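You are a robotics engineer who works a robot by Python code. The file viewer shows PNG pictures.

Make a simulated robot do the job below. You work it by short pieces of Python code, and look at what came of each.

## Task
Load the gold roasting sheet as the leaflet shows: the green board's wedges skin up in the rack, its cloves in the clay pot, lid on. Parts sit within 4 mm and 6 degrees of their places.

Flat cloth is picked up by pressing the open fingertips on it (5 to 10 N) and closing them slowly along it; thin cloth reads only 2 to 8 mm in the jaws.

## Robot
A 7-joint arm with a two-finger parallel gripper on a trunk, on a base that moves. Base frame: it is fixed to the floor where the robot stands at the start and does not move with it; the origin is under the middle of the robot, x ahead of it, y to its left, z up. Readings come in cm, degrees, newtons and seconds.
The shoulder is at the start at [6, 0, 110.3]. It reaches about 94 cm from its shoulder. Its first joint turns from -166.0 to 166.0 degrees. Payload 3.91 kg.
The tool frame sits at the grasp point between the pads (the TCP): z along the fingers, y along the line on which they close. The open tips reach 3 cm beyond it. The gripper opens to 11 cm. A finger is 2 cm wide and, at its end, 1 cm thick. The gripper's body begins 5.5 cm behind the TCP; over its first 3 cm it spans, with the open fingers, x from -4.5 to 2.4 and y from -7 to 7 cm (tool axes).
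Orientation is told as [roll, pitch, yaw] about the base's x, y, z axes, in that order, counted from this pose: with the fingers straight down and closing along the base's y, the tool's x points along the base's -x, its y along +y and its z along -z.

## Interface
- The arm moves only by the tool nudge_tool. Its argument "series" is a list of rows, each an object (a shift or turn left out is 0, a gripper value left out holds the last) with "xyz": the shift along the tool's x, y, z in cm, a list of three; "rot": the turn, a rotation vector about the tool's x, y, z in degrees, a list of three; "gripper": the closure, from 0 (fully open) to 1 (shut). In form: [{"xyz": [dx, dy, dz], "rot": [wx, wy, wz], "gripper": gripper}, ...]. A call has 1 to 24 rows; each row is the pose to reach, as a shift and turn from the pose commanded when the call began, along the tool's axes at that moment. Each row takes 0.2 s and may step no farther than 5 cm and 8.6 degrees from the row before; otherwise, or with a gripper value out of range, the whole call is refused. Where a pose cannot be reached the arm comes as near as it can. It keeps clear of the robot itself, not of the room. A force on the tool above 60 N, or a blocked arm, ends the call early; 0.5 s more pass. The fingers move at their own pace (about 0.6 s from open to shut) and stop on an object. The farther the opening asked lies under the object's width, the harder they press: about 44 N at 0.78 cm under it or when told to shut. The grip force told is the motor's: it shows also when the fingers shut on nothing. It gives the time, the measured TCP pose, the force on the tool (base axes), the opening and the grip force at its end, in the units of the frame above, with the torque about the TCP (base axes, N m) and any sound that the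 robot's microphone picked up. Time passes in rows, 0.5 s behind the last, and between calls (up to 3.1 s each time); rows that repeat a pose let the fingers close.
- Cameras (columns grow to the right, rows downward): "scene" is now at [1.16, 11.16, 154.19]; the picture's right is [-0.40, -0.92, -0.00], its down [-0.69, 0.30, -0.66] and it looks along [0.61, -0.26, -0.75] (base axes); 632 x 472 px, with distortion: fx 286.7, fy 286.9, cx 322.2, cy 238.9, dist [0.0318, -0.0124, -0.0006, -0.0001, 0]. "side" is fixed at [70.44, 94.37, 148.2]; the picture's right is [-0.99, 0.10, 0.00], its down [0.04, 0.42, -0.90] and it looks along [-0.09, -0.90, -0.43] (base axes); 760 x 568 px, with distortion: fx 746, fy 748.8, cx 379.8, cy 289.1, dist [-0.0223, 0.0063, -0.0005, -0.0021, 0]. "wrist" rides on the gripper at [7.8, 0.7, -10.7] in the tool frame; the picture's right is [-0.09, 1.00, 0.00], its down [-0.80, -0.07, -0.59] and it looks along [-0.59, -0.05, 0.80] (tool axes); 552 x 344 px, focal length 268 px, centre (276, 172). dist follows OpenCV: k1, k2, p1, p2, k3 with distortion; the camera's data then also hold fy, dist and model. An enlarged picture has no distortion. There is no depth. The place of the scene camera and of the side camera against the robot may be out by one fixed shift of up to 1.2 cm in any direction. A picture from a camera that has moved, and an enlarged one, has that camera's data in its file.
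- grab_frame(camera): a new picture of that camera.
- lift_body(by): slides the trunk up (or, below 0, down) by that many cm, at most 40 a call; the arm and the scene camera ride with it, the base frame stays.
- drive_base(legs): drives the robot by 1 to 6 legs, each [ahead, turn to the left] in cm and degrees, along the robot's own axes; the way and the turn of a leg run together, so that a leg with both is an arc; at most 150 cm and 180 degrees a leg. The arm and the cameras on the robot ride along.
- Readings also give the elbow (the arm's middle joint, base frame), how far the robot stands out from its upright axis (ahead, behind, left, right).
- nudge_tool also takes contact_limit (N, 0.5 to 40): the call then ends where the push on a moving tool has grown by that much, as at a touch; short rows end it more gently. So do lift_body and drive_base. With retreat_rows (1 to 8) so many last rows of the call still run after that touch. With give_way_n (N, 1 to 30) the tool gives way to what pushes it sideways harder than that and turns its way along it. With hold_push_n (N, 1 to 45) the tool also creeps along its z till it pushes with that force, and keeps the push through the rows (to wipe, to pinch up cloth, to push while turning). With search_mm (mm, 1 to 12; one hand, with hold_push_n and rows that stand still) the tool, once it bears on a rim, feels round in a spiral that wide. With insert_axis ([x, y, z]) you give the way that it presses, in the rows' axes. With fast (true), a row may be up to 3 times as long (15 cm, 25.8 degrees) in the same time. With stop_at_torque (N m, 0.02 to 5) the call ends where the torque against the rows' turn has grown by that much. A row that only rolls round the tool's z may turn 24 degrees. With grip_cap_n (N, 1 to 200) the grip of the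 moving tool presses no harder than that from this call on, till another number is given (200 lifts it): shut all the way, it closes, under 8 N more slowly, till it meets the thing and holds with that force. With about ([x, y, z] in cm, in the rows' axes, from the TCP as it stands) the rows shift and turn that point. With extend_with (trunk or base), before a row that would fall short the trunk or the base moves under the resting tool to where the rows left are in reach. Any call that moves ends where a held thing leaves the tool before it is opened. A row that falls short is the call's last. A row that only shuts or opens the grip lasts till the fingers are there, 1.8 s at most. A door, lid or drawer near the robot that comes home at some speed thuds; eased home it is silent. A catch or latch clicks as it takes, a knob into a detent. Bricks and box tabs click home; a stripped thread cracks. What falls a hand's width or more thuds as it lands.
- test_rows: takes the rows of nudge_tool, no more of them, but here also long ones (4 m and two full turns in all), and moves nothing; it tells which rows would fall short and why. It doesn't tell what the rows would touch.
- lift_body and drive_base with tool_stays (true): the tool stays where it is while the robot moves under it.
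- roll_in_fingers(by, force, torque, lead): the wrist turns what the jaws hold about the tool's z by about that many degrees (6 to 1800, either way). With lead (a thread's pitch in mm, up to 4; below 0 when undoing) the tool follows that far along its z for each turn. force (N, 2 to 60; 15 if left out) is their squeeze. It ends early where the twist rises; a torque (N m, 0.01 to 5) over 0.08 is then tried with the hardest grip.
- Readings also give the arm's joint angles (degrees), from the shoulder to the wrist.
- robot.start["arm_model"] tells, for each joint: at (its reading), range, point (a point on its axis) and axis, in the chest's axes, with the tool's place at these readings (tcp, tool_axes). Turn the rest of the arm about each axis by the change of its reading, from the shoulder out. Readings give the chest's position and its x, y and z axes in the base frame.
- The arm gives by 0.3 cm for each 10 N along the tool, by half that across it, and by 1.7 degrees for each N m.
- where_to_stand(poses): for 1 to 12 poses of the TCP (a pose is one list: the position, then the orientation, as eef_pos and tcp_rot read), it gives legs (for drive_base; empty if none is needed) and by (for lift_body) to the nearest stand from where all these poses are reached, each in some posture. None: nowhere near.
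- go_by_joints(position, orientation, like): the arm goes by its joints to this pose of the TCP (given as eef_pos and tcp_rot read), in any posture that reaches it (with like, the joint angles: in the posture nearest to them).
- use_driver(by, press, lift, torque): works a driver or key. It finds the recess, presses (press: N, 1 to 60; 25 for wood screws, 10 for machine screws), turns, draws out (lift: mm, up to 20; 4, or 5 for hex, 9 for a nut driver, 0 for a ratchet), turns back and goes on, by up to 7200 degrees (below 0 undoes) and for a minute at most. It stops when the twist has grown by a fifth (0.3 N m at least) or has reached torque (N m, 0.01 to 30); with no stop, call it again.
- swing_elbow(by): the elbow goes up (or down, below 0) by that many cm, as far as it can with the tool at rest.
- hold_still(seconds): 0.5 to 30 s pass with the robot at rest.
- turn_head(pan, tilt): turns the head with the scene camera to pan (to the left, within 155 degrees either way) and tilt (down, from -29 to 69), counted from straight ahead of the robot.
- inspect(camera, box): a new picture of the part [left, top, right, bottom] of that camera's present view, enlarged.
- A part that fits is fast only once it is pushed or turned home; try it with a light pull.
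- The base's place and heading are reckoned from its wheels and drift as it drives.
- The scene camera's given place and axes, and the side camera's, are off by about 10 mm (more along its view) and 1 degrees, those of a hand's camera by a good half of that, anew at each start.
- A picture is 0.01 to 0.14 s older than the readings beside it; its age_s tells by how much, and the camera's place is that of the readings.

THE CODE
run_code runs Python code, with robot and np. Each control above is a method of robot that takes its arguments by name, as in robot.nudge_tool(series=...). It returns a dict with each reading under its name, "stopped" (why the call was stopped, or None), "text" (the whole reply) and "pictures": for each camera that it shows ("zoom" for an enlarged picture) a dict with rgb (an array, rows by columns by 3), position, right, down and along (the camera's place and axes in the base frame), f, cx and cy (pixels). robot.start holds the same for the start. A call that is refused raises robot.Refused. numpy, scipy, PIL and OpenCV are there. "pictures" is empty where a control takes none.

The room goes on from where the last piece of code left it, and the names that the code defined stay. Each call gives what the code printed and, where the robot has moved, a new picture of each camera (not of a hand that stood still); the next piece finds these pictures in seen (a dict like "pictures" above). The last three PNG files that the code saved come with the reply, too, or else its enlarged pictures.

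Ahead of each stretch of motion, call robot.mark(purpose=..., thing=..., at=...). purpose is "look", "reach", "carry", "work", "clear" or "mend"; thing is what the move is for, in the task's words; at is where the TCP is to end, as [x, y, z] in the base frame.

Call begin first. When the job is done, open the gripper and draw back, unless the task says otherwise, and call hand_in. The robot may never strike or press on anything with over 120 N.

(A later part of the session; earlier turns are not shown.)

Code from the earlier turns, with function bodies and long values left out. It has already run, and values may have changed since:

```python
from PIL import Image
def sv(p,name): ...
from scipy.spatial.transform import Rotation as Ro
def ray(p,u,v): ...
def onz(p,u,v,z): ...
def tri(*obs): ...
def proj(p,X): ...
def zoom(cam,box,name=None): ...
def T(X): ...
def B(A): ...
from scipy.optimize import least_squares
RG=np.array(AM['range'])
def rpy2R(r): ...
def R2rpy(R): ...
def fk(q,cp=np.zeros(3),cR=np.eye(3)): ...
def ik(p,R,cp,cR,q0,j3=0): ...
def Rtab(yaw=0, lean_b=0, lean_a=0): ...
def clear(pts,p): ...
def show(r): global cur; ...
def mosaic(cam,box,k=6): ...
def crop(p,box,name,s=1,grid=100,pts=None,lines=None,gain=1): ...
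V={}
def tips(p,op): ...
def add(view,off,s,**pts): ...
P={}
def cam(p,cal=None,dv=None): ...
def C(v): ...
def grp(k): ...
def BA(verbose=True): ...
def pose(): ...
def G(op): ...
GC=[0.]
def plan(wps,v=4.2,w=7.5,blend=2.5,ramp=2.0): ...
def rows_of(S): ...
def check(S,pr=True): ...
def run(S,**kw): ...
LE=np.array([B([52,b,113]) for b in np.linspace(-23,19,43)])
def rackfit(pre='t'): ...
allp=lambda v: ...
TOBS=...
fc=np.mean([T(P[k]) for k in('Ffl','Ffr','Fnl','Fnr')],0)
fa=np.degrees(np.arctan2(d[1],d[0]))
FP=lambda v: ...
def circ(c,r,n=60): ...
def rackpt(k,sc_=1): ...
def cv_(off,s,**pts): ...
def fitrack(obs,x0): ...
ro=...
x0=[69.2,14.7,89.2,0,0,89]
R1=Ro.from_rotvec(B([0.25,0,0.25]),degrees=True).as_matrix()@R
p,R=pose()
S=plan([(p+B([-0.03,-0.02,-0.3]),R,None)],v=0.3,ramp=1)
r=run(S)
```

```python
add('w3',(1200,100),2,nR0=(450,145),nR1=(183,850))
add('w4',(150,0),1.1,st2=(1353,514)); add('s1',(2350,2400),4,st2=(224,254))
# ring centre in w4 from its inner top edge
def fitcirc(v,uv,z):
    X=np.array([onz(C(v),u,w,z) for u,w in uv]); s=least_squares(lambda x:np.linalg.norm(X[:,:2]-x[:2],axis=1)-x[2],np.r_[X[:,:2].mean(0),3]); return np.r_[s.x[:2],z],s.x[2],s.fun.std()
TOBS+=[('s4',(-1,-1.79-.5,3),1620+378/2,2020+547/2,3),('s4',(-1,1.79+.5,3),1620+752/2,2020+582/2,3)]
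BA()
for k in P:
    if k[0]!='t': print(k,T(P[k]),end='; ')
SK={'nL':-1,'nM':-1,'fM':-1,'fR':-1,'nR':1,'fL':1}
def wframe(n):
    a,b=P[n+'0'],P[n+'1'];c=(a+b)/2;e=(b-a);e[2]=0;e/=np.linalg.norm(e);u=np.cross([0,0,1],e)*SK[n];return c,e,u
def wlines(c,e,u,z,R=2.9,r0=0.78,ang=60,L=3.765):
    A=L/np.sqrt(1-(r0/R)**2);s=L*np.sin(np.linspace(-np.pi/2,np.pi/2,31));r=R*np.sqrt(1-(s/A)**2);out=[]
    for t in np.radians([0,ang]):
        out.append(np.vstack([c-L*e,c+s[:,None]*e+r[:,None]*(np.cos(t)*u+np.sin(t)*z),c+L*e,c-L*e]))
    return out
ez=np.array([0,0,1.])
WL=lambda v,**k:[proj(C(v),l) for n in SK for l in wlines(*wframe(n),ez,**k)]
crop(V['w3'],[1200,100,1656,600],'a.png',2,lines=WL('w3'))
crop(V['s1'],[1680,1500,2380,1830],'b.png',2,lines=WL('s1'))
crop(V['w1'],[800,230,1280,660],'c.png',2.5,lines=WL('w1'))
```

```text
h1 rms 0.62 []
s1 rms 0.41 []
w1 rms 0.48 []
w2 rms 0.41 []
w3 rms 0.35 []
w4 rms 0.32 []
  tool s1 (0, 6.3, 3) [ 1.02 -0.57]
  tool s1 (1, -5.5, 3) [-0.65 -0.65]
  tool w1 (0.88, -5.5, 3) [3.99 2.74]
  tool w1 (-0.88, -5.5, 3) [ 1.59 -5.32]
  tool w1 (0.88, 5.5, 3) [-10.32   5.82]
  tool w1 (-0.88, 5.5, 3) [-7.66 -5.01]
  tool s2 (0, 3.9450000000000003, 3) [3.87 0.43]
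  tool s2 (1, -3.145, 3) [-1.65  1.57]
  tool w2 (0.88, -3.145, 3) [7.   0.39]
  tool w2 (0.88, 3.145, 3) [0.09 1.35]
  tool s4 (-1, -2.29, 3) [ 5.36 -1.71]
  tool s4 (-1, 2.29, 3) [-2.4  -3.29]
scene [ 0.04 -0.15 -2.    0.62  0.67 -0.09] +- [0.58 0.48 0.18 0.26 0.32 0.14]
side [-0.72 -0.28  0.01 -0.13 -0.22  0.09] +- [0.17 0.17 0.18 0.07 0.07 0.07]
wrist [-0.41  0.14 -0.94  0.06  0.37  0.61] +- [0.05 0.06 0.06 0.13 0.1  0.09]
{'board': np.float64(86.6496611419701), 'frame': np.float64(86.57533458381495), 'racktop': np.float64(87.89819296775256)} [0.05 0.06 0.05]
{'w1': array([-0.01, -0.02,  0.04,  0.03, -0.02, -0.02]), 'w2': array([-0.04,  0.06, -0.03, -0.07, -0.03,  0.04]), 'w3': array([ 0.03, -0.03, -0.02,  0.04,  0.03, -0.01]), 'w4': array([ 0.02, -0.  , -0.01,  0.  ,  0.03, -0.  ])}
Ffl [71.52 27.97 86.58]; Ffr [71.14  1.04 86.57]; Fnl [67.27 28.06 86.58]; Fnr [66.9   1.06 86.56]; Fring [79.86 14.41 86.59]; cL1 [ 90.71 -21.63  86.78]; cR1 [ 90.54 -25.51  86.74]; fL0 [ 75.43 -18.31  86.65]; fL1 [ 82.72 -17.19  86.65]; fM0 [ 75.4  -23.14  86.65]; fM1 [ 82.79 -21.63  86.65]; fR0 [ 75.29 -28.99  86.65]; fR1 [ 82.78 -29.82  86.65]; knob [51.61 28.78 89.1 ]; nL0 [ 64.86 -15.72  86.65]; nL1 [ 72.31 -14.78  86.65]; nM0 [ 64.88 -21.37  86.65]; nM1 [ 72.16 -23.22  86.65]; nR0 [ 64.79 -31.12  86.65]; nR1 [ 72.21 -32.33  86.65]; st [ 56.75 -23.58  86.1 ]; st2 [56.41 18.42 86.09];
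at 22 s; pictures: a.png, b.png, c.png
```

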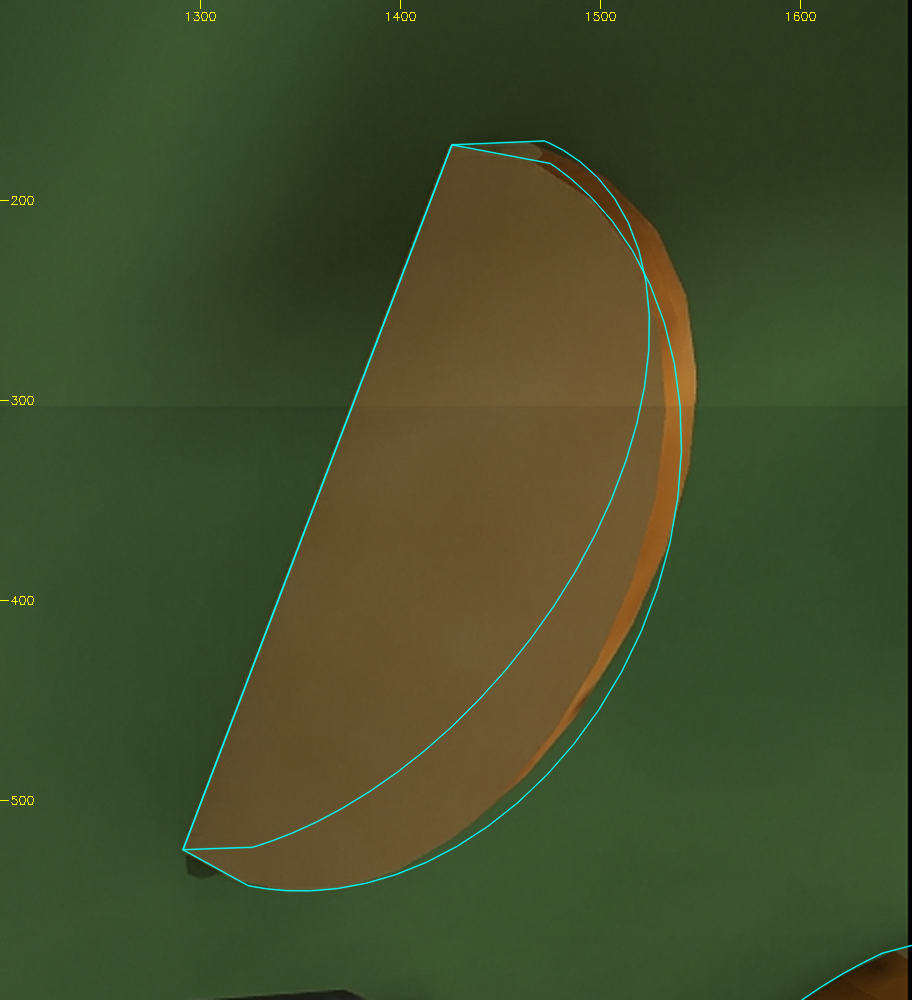

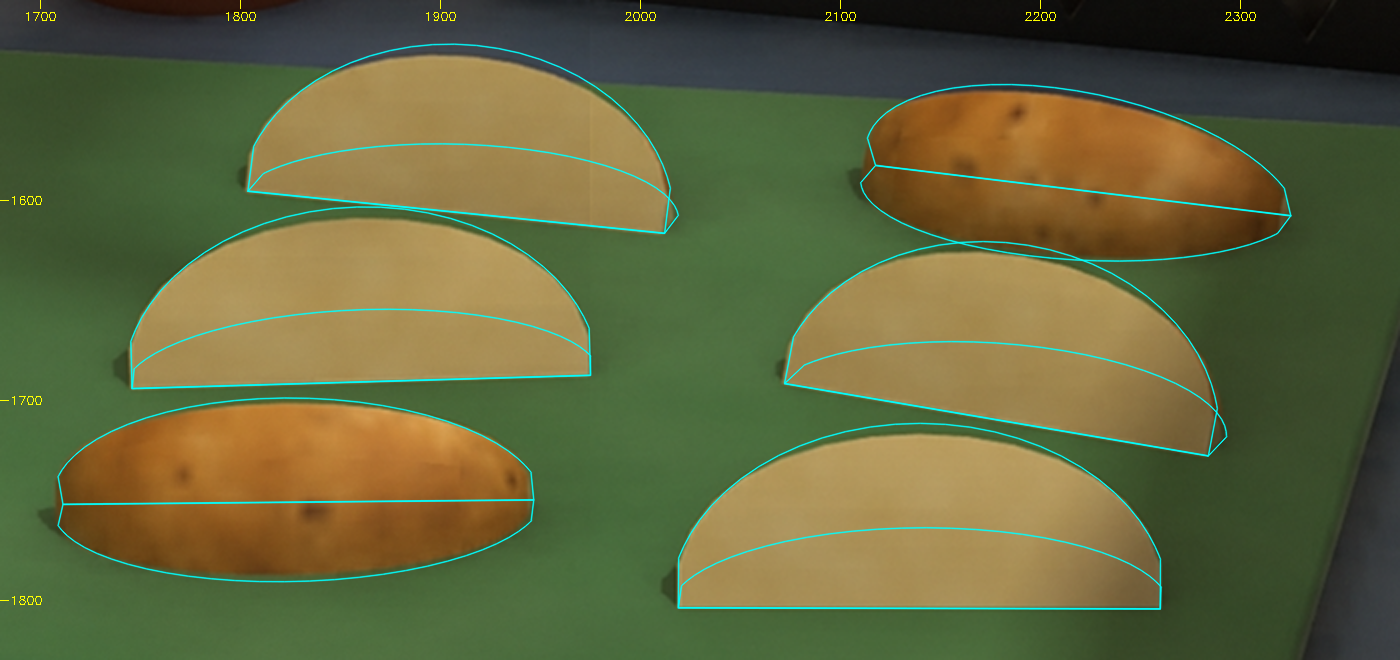

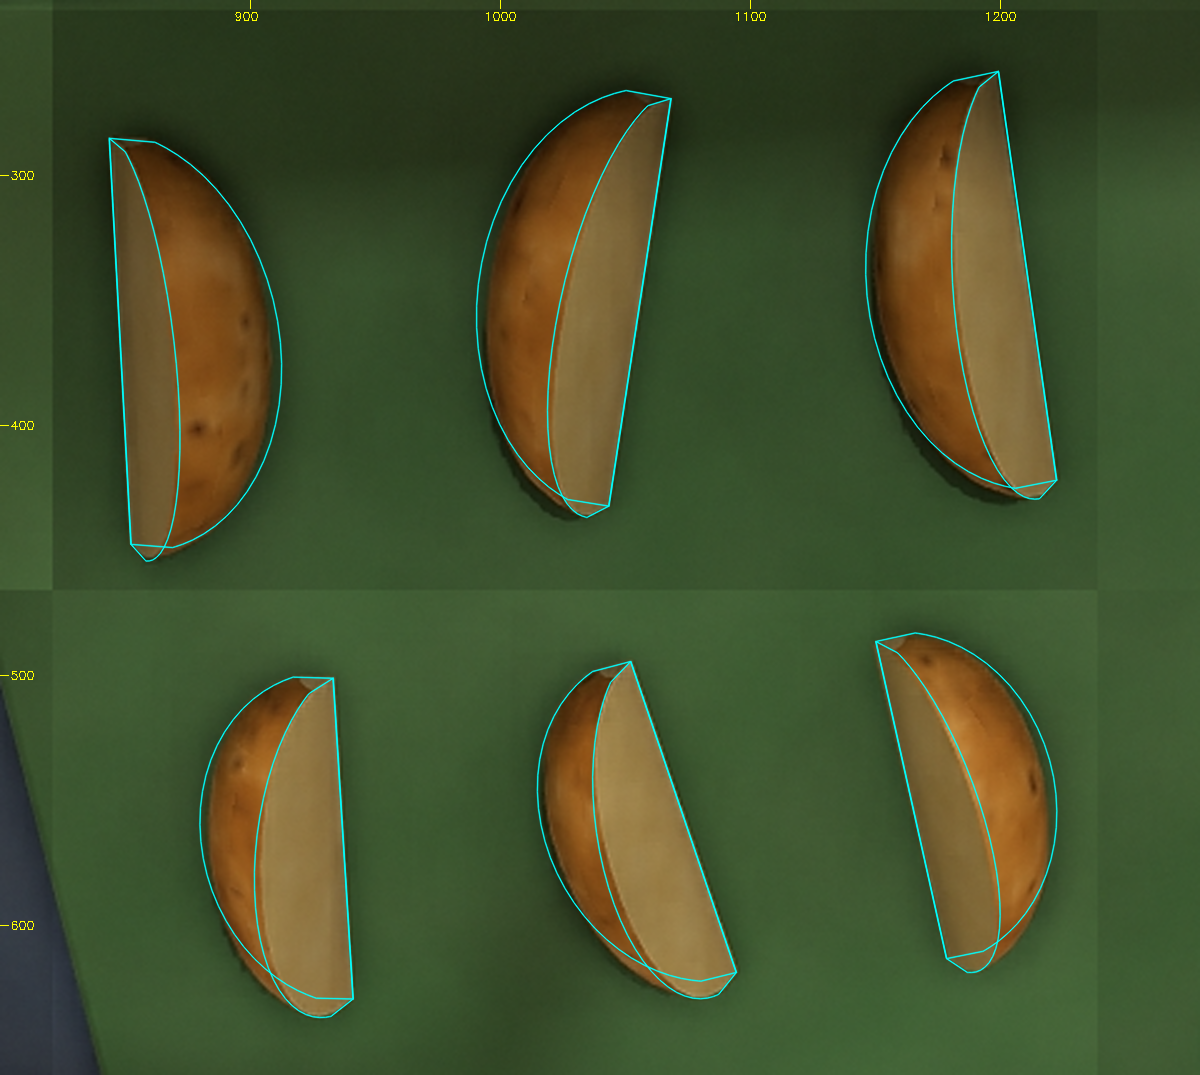

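```python
wlines.__defaults__=(2.72,0.65,60,3.76)
PHI=33
def wgrasp(c,e,u,uc=0.42,zc=0.03,phi=PHI):
    f=np.radians(phi); tz=-(np.sin(f)*u+np.cos(f)*ez); ty=-e; R=np.array([np.cross(ty,tz),ty,tz]).T
    tip=c+uc*u+zc*ez+(-np.cos(f)*u+np.sin(f)*ez); return tip-3*tz,R
pg,Rg=wgrasp(*wframe('nL')); print(T(pg),T(Rg.T))
p,R=pose()
robot.mark(purpose='clear',thing='rack',at=list(p+[0,0,5]))
GC[0]=G(5.5)
S=[(p,R,G(5.5))]+plan([(p+[0,0,3.5],R,G(7))],v=3,ramp=1)
run(S)
p,R=pose()
robot.mark(purpose='reach',thing='wedge',at=list(pg))
S=plan([(p+B([0,-2,3]),R,G(9.4)),(pg+B([0,3,7]),Rg,None),(pg+[0,0,2.2],None,None)],blend=3);check(S)
run(S)
```

```text
[ 68.74 -16.46  89.74] [[ 0.11 -0.83 -0.54]
 [-0.99 -0.13  0.  ]
 [-0.07  0.54 -0.84]]
stop None | T [69.03 14.7  92.98] rot [-0.1, 0.0, 75.6] F [0.5, 0.7, 0.1] open 6.94 0.0 
   q [-12.4, 48.3, 16.6, 96.5, -20.5, 38.1, -48.1] elbowT [ 49.77  -0.37 139.1 ] chest [11.52, -11.79, 116.29] t 25.0 {}
11 rows; arm clear 12.1 hand clear 11.0 q end [  34.   53.   17.   97.   21.   50. -134.] e 0.0 | every row is in reach
stop None | T [ 68.9  -16.39  92.03] rot [0.2, -33.0, 83.8] F [0.6, 0.4, -0.5] open 9.37 0.1 
   q [50.9, 61.3, 42.3, 96.6, -10.0, 48.3, -110.0] elbowT [ 44.49 -33.49 132.28] chest [11.52, -11.83, 116.29] t 27.5 {}
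at 28 s; pictures: scene, wrist, side
```

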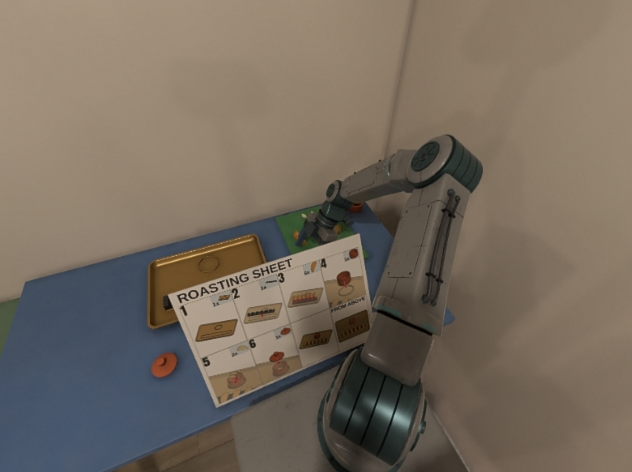

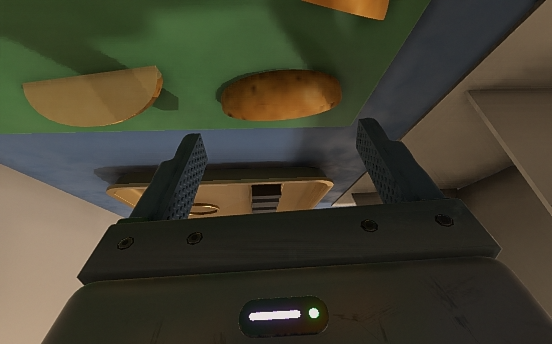

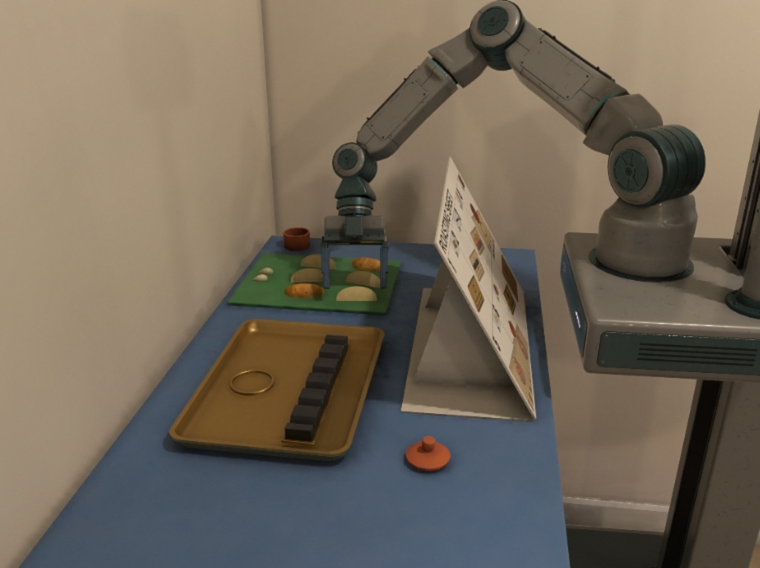

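```python
V['s6']=mosaic('side',[270,255,396,470],6)
V['w6']=mosaic('wrist',[0,0,420,215],3)
V['h6']=mosaic('scene',[140,250,245,328],6)
def racklines(x):
    R=Ro.from_euler('xyz',x[3:6],degrees=True).as_matrix()
    return [np.array([B(x[:3]+R@rackpt('t%d%s'%(i,k))) for k in('nl','nr','fr','fl','nl')]) for i in range(7)]
crop(V['s6'],[1620,1980,2180,2700],'a.png',1.8,50,gain=1.8)
crop(V['w6'],[0,0,1260,650],'b.png',1.15,gain=1.4,lines=[proj(C('w6'),l) for n in('nL','fL') for l in wlines(*wframe(n),ez)],pts=proj(C('w6'),[P['nM0']]))
im1=crop(V['h6'],[900,1680,1150,1900],None,3,50,gain=1.8)
im2=crop(V['s6'],[1920,1610,2360,1830],None,3,50,gain=1.4,pts=proj(C('s6'),tips(V['s6'],9.37)))
Image.fromarray(np.hstack([im1,im2])).save('c.png')
def simpinv(q,S,cp,cR,Wt=np.ones(7)):
    q=np.array(q,float);out=[]
    for p,R,g in S:
        for it in range(4):
            a,b,_=fk(q,cp,cR);J=np.zeros((6,7))
            for j in range(7):
                d=np.zeros(7);d[j]=1e-3;a2,b2,_=fk(q+d,cp,cR);J[:,j]=np.r_[a2-a,Ro.from_matrix(b2@b.T).as_rotvec()]/1e-3
            q=q+Wt*(np.linalg.pinv(J*Wt)@np.r_[p-a,Ro.from_matrix(R@b.T).as_rotvec()])*(0.5 if it==0 else 1)
        out.append(q.copy())
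    return out
print(simpinv([-12.4, 48.3, 16.6, 96.5, -20.5, 38.1, -48.1],S,np.array(cur['chest position']),np.array(cur['chest axes']).T)[-1])
```

```text
[  51.     61.07   42.14   96.98   -9.7    47.72 -110.15]
at 28 s; pictures: a.png, b.png
```

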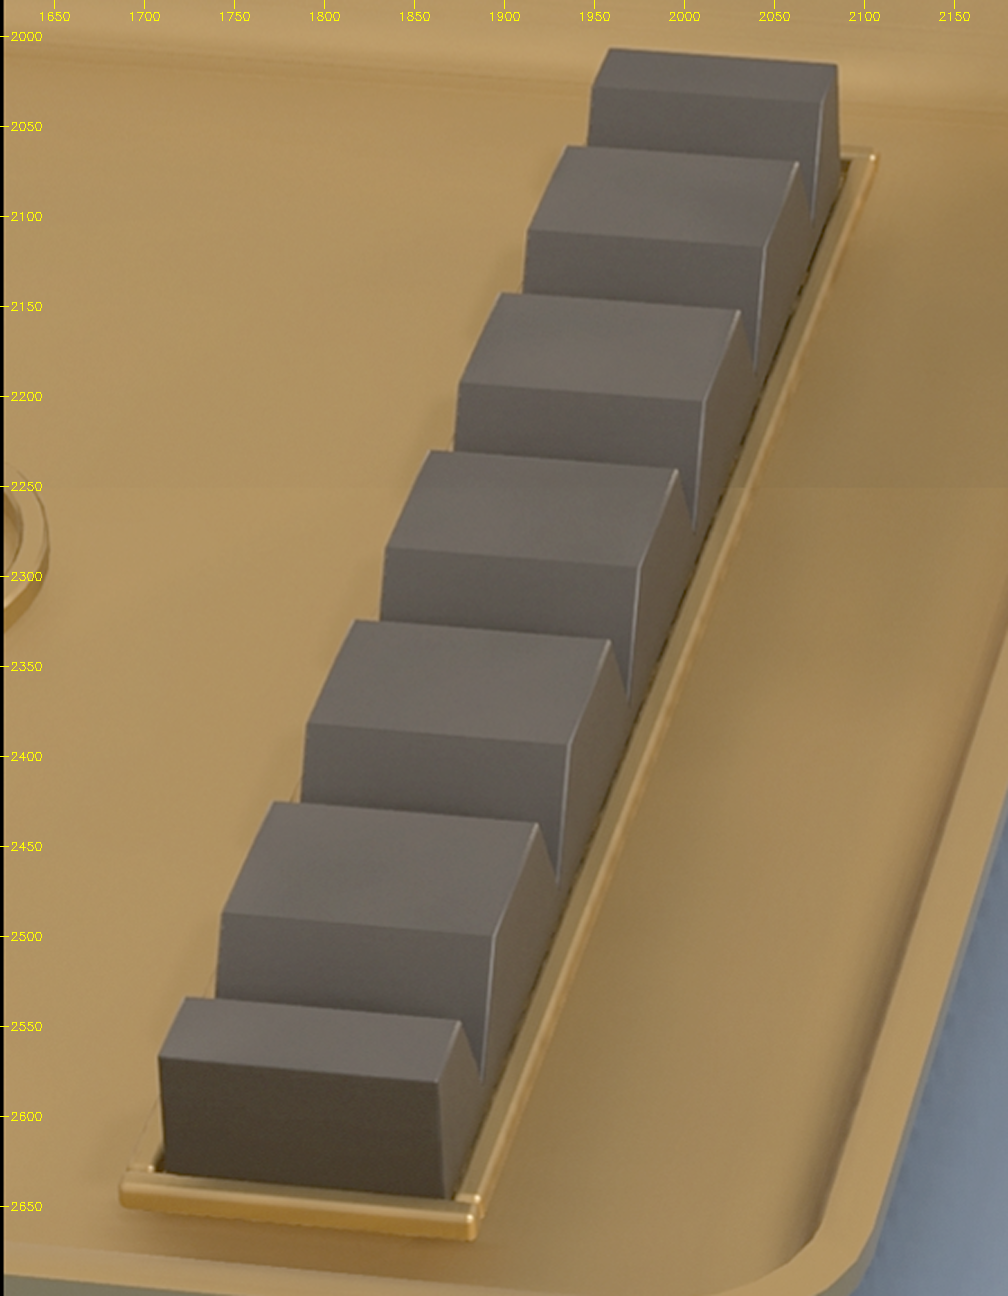

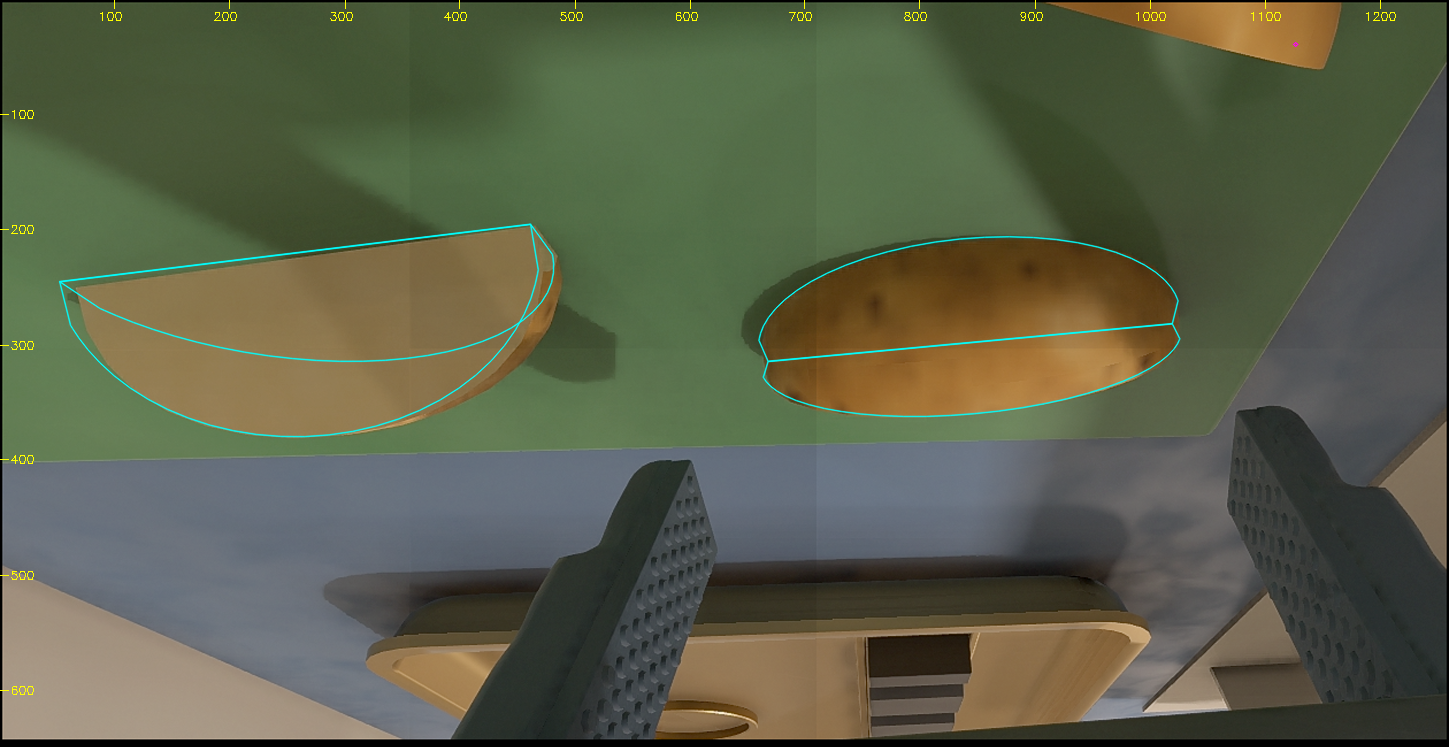

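```python
add('w6',(0,0),1.15,fL1=(76,288),fL0=(531,226))
BA()
for n in SK: print(n,T(P[n+'0']),T(P[n+'1']),np.linalg.norm(P[n+'0']-P[n+'1']).round(2))
Image.fromarray(im1).save('a.png');Image.fromarray(im2).save('b.png')
def check(S,pr=True):
    cp=np.array(cur['chest position']);cR=np.array(cur['chest axes']).T;cl=[];hc=[];eb=[]
    hand=np.array([[x,y,z] for x in(-4.5,2.4) for y in(-7,0,7) for z in(-5.5,-11)]+[[10,0.7,-12],[0,7,3],[0,-7,3]])
    qs=simpinv(cur['joint angles'],S,cp,cR)
    for (p,R,g),q in zip(S,qs):
        a,b,pts=fk(q,cp,cR);cl.append(clear(pts,a)); hc.append(np.min(np.linalg.norm((p+hand@R.T)[:,None]-LE[None],axis=2)));eb.append(T(pts)[:,1].min())
    qs=np.array(qs); lim=np.minimum(qs-RG[:,0],RG[:,1]-qs).min(); tx=robot.test_rows(series=rows_of(S)[:24])['text']
    print(len(S),'rows; arm clear',np.round(min(cl),1),'hand clear',np.round(min(hc),1),'min b',np.round(min(eb),1),'lim',lim.round(0),'q end',q.round(0),'|',tx)
    return min(cl)>7.5 and min(hc)>2.5 and min(eb)>-50 and lim>3 and tx.startswith('every')
```

```text
h1 rms 0.68 []
s1 rms 0.4 []
w1 rms 0.49 []
w2 rms 0.43 []
w3 rms 0.39 []
w4 rms 0.27 []
w6 rms 0.48 []
  tool s1 (0, 6.3, 3) [ 0.68 -0.36]
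  tool s1 (1, -5.5, 3) [-0.94 -0.34]
  tool w1 (0.88, -5.5, 3) [5.17 3.24]
  tool w1 (-0.88, -5.5, 3) [ 2.55 -5.08]
  tool w1 (0.88, 5.5, 3) [-11.4    6.67]
  tool w1 (-0.88, 5.5, 3) [-8.67 -4.51]
  tool s2 (0, 3.9450000000000003, 3) [3.32 0.65]
  tool s2 (1, -3.145, 3) [-2.16  1.84]
  tool w2 (0.88, -3.145, 3) [7.58 0.82]
  tool w2 (0.88, 3.145, 3) [-0.31  1.94]
  tool s4 (-1, -2.29, 3) [ 4.32 -1.96]
  tool s4 (-1, 2.29, 3) [-3.46 -3.47]
scene [ 0.09 -0.27 -2.07  0.55  0.64 -0.11] +- [0.58 0.48 0.18 0.26 0.32 0.14]
side [-0.71 -0.26 -0.   -0.12 -0.21  0.07] +- [0.17 0.17 0.18 0.07 0.07 0.06]
wrist [-0.43  0.15 -0.99  0.09  0.41  0.6 ] +- [0.05 0.05 0.04 0.12 0.1  0.08]
{'board': np.float64(86.66861586770739), 'frame': np.float64(86.60204628976336), 'racktop': np.float64(87.91815239304385)} [0.04 0.05 0.05]
{'w1': array([-0.  , -0.01,  0.04,  0.02, -0.02, -0.02]), 'w2': array([-0.03,  0.05, -0.02, -0.07, -0.  ,  0.02]), 'w3': array([ 0.03, -0.04, -0.03,  0.04,  0.04, -0.01]), 'w4': array([ 0.02, -0.  , -0.01,  0.  ,  0.03, -0.  ]), 'w6': array([-0.02, -0.  , -0.01,  0.01, -0.03,  0.01])}
nL [ 64.83 -15.7   86.67] [ 72.28 -14.75  86.67] 7.51
nM [ 64.85 -21.34  86.67] [ 72.13 -23.19  86.67] 7.51
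fM [ 75.36 -23.09  86.67] [ 82.75 -21.6   86.66] 7.54
fR [ 75.26 -28.95  86.67] [ 82.75 -29.79  86.67] 7.54
nR [ 64.76 -31.1   86.66] [ 72.19 -32.3   86.67] 7.53
fL [ 75.4  -18.32  86.66] [ 82.68 -17.11  86.67] 7.38
at 28 s; pictures: a.png, b.png
```

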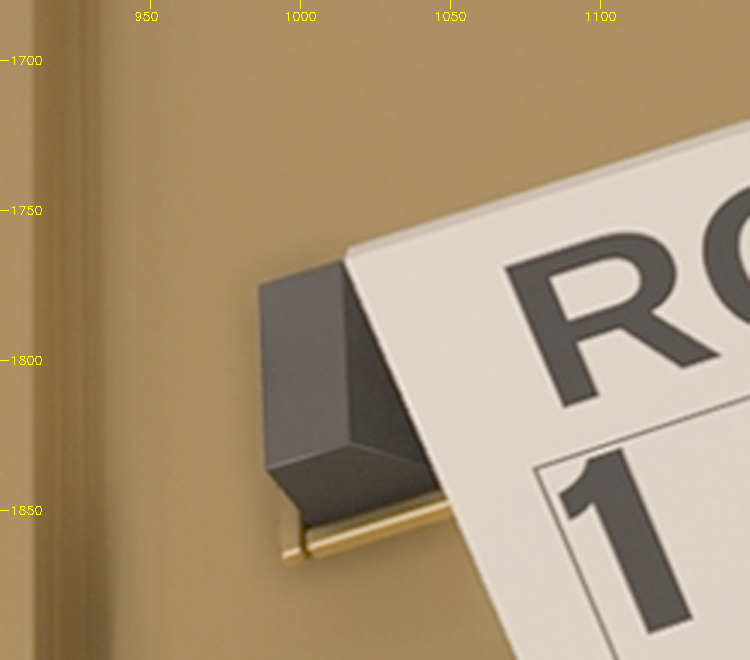

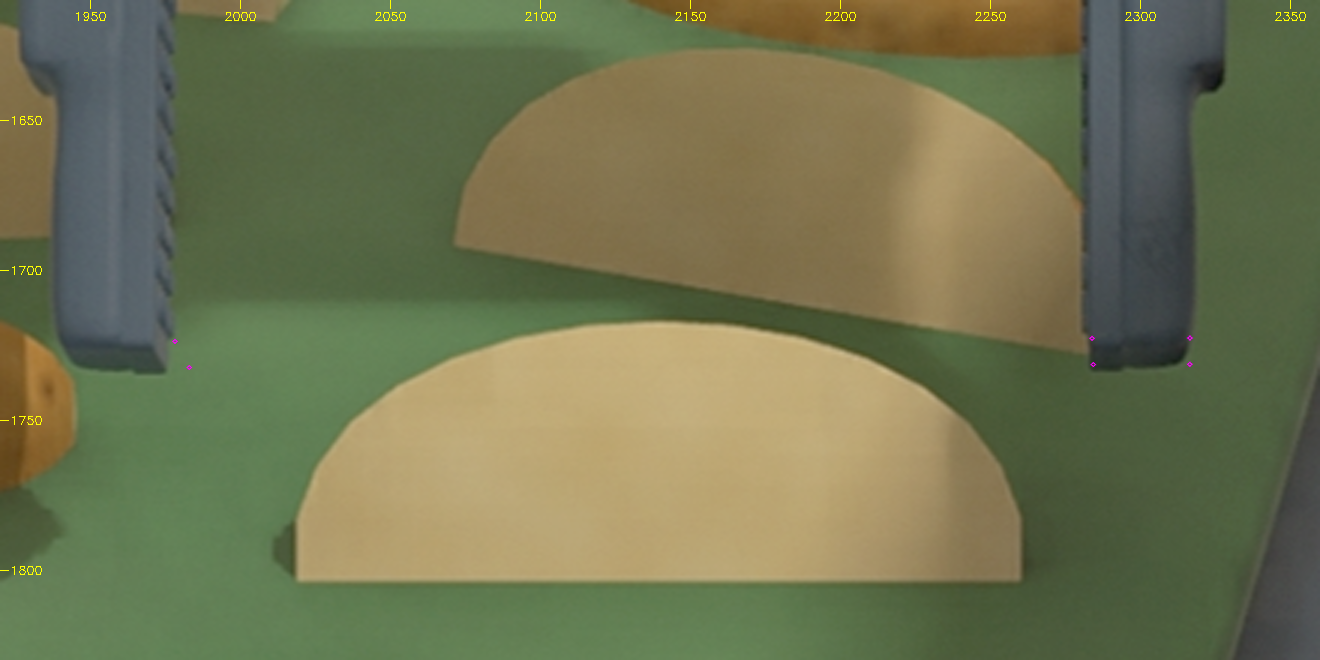

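```python
ro={'s6':cv_((1620,1980),1.8,t0nr=(610,48),t0nl=(837,65),t0fr=(593,85),t0fl=(821,101),t1nr=(568,145),t1nl=(798,162),t1fr=(527,230),t1fl=(764,247),t2nr=(502,292),t2nl=(740,310),t2fr=(459,382),t2fl=(703,401),t3nr=(431,450),t3nl=(677,469),t3fr=(386,546),t3fl=(639,567),t4nr=(355,619),t4nl=(610,639),t4fr=(307,724),t4fl=(569,745),t5nr=(274,801),t5nl=(538,823),t5fr=(222,912),t5fl=(493,935),t6nr=(185,996),t6nl=(460,1020),t6fr=(158,1056),t6fl=(438,1081)),
'h6':cv_((900,1680),3,t6fr=(258,286),t6nr=(342,259),t6nl=(349,442),t6fl=(267,469))}
RK=fitrack(ro,[69.2,14.7,88.3,0,0,89]);print(RK)
fc=np.mean([T(P[k]) for k in('Ffl','Ffr','Fnl','Fnr')],0); d=T(P['Ffl']+P['Fnl']-P['Ffr']-P['Fnr']); fa=np.degrees(np.arctan2(d[1],d[0]));print(fc,fa)
pg,Rg=wgrasp(*wframe('nL'),zc=0.02);print(T(pg))
S=plan([(pg+[0,0,0.6],Rg,None),(pg,Rg,None)],v=0.8,blend=0.2,ramp=1.2)
run(S,contact_limit=4)
V['w7']=mosaic('wrist',[170,50,400,215],4);V['s7']=mosaic('side',[290,230,416,324],6)
crop(V['w7'],[680,250,1600,800],'a.png',1.5,gain=1.6,lines=[proj(C('w7'),l) for n in('nL',) for l in wlines(*wframe(n),ez)])
crop(V['s7'],[1920,1610,2360,1860],'b.png',3,50,gain=1.4,pts=proj(C('s7'),tips(V['s7'],9.37)))
```

```text
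s6 [-0.03 -0.02] [0.46 0.47]
h6 [0.06 0.49] [0.39 0.37]
[69.2  14.62 88.38  0.04 -0.15 89.34  1.  ]
[69.17 14.57 86.6 ] 89.2237620525698
[ 68.71 -16.43  89.75]
stop None | T [ 68.73 -16.51  89.89] rot [-0.1, -33.3, 83.3] F [1.9, -1.1, 2.1] open 9.38 0.1 
   q [50.9, 63.6, 41.4, 96.4, -10.6, 46.2, -110.7] elbowT [ 44.9  -34.1  130.65] chest [11.5, -11.82, 116.3] t 29.0 {}
at 29 s; pictures: scene, wrist, side, a.png, b.png
```

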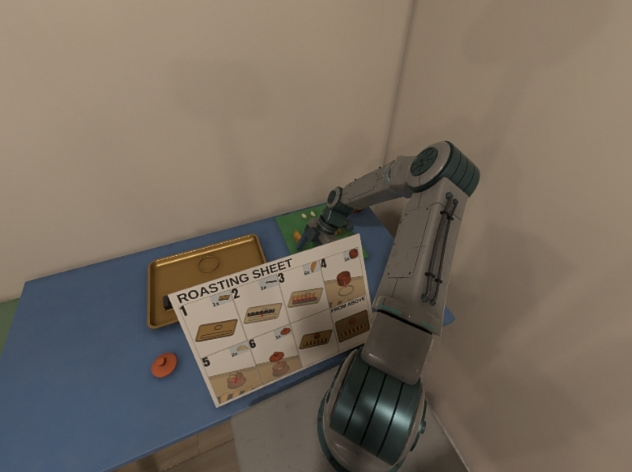

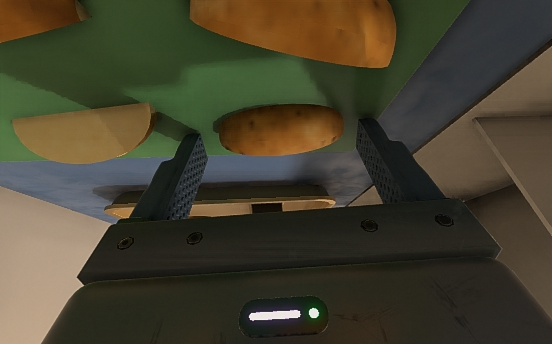

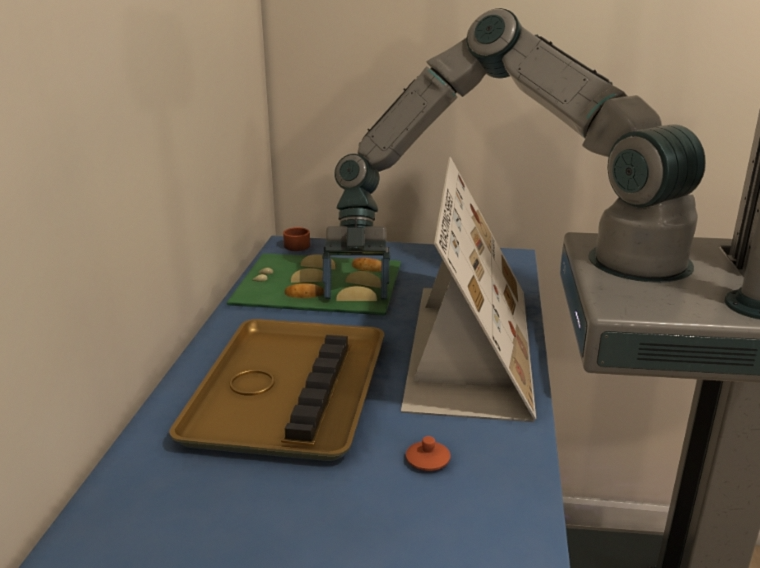

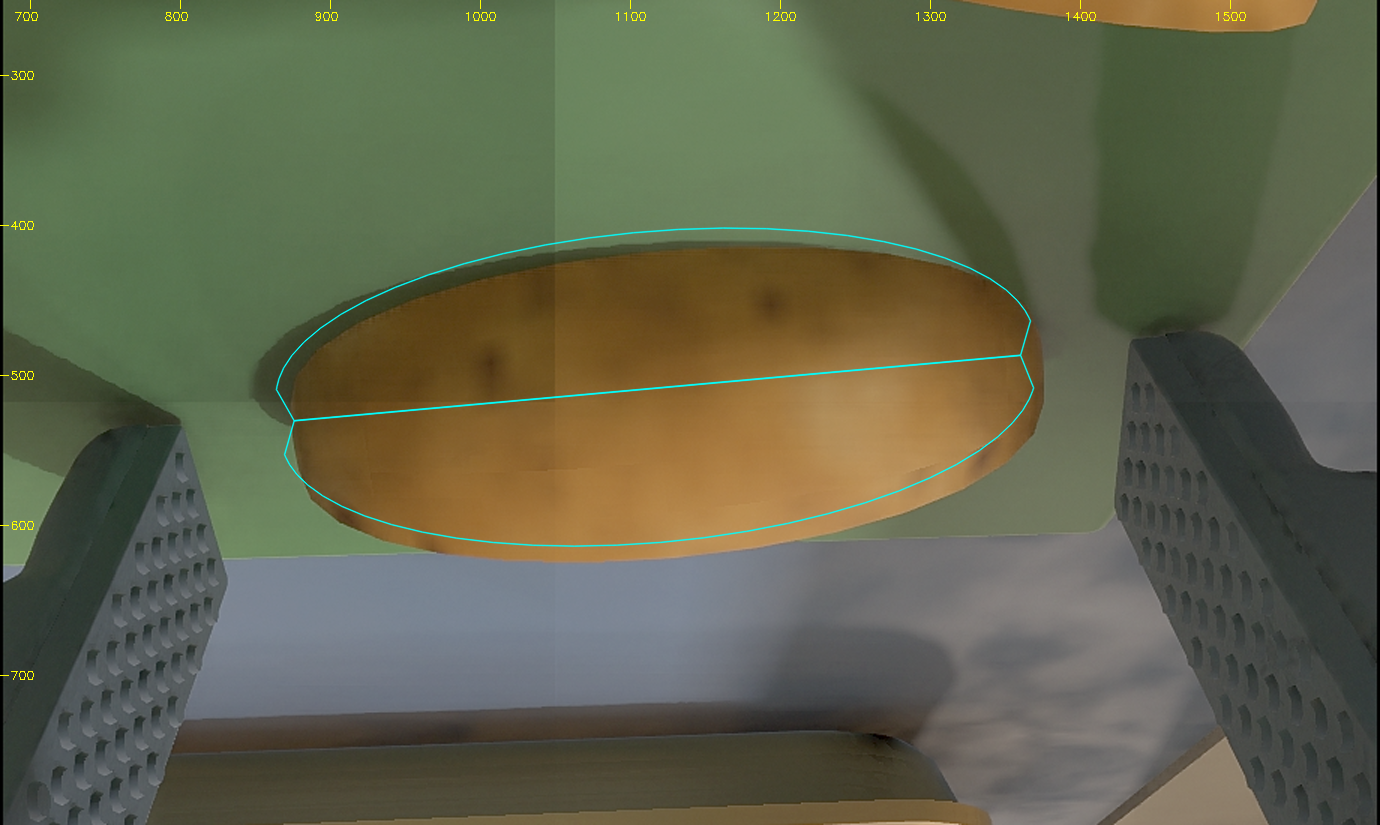

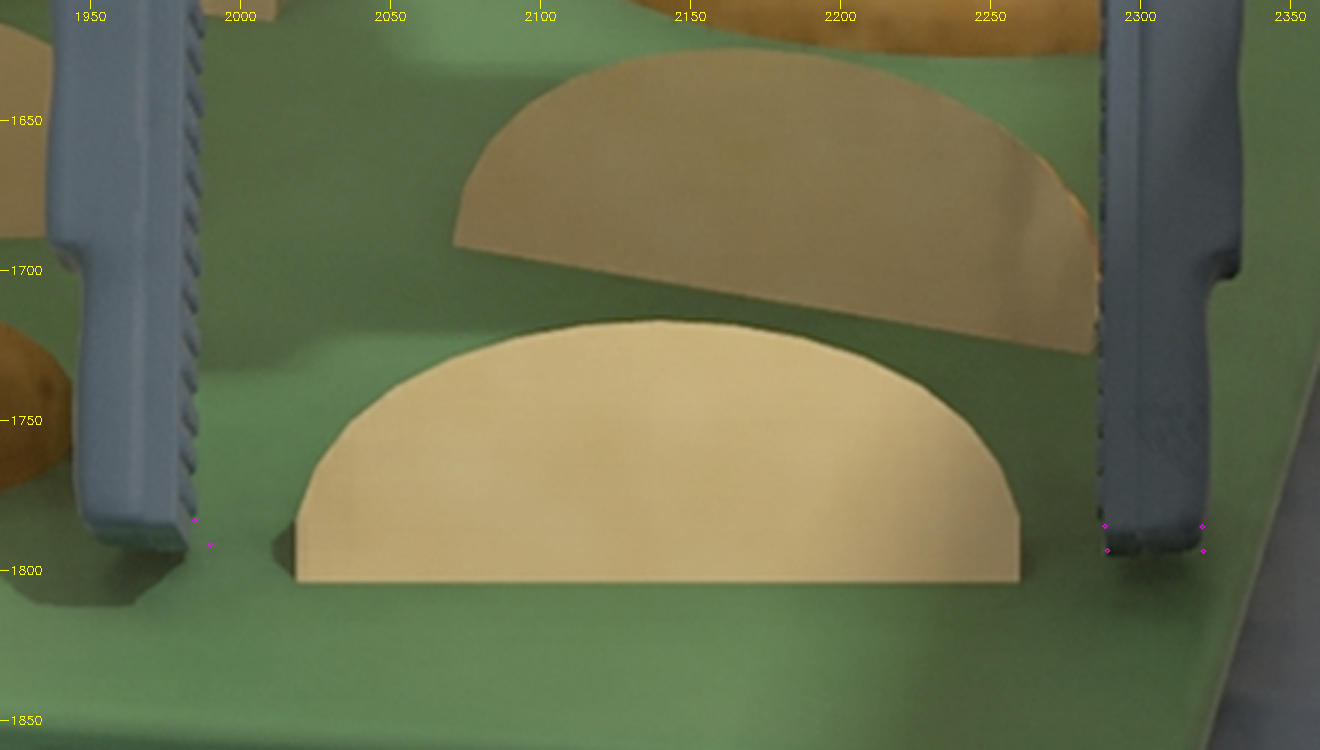

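```python
c,e,u=wframe('nL');p,R=pose()
run([(p-0.1*u+[0,0,0.1],R,GC[0]),(p-0.1*u+[0,0,0.1],R,1.0)],grip_cap_n=15)
V['w8']=mosaic('wrist',[170,50,400,215],4);V['s8']=mosaic('side',[290,230,416,324],6)
crop(V['w8'],[680,250,1600,800],'a.png',1.5,gain=1.6,lines=[proj(C('w8'),l) for n in('nL',) for l in wlines(*wframe(n),ez)])
crop(V['s8'],[1920,1610,2360,1860],'b.png',3,50,gain=1.4)
```

```text
stop None | T [ 68.59 -16.45  89.88] rot [-0.1, -33.2, 83.5] F [0.4, 0.2, -0.4] open 7.45 12.3 
   q [50.8, 63.5, 41.4, 96.6, -10.7, 46.0, -110.6] elbowT [ 44.73 -33.76 130.71] chest [11.52, -11.82, 116.29] t 30.8 {}
at 31 s; pictures: scene, wrist, side, a.png, b.png
```

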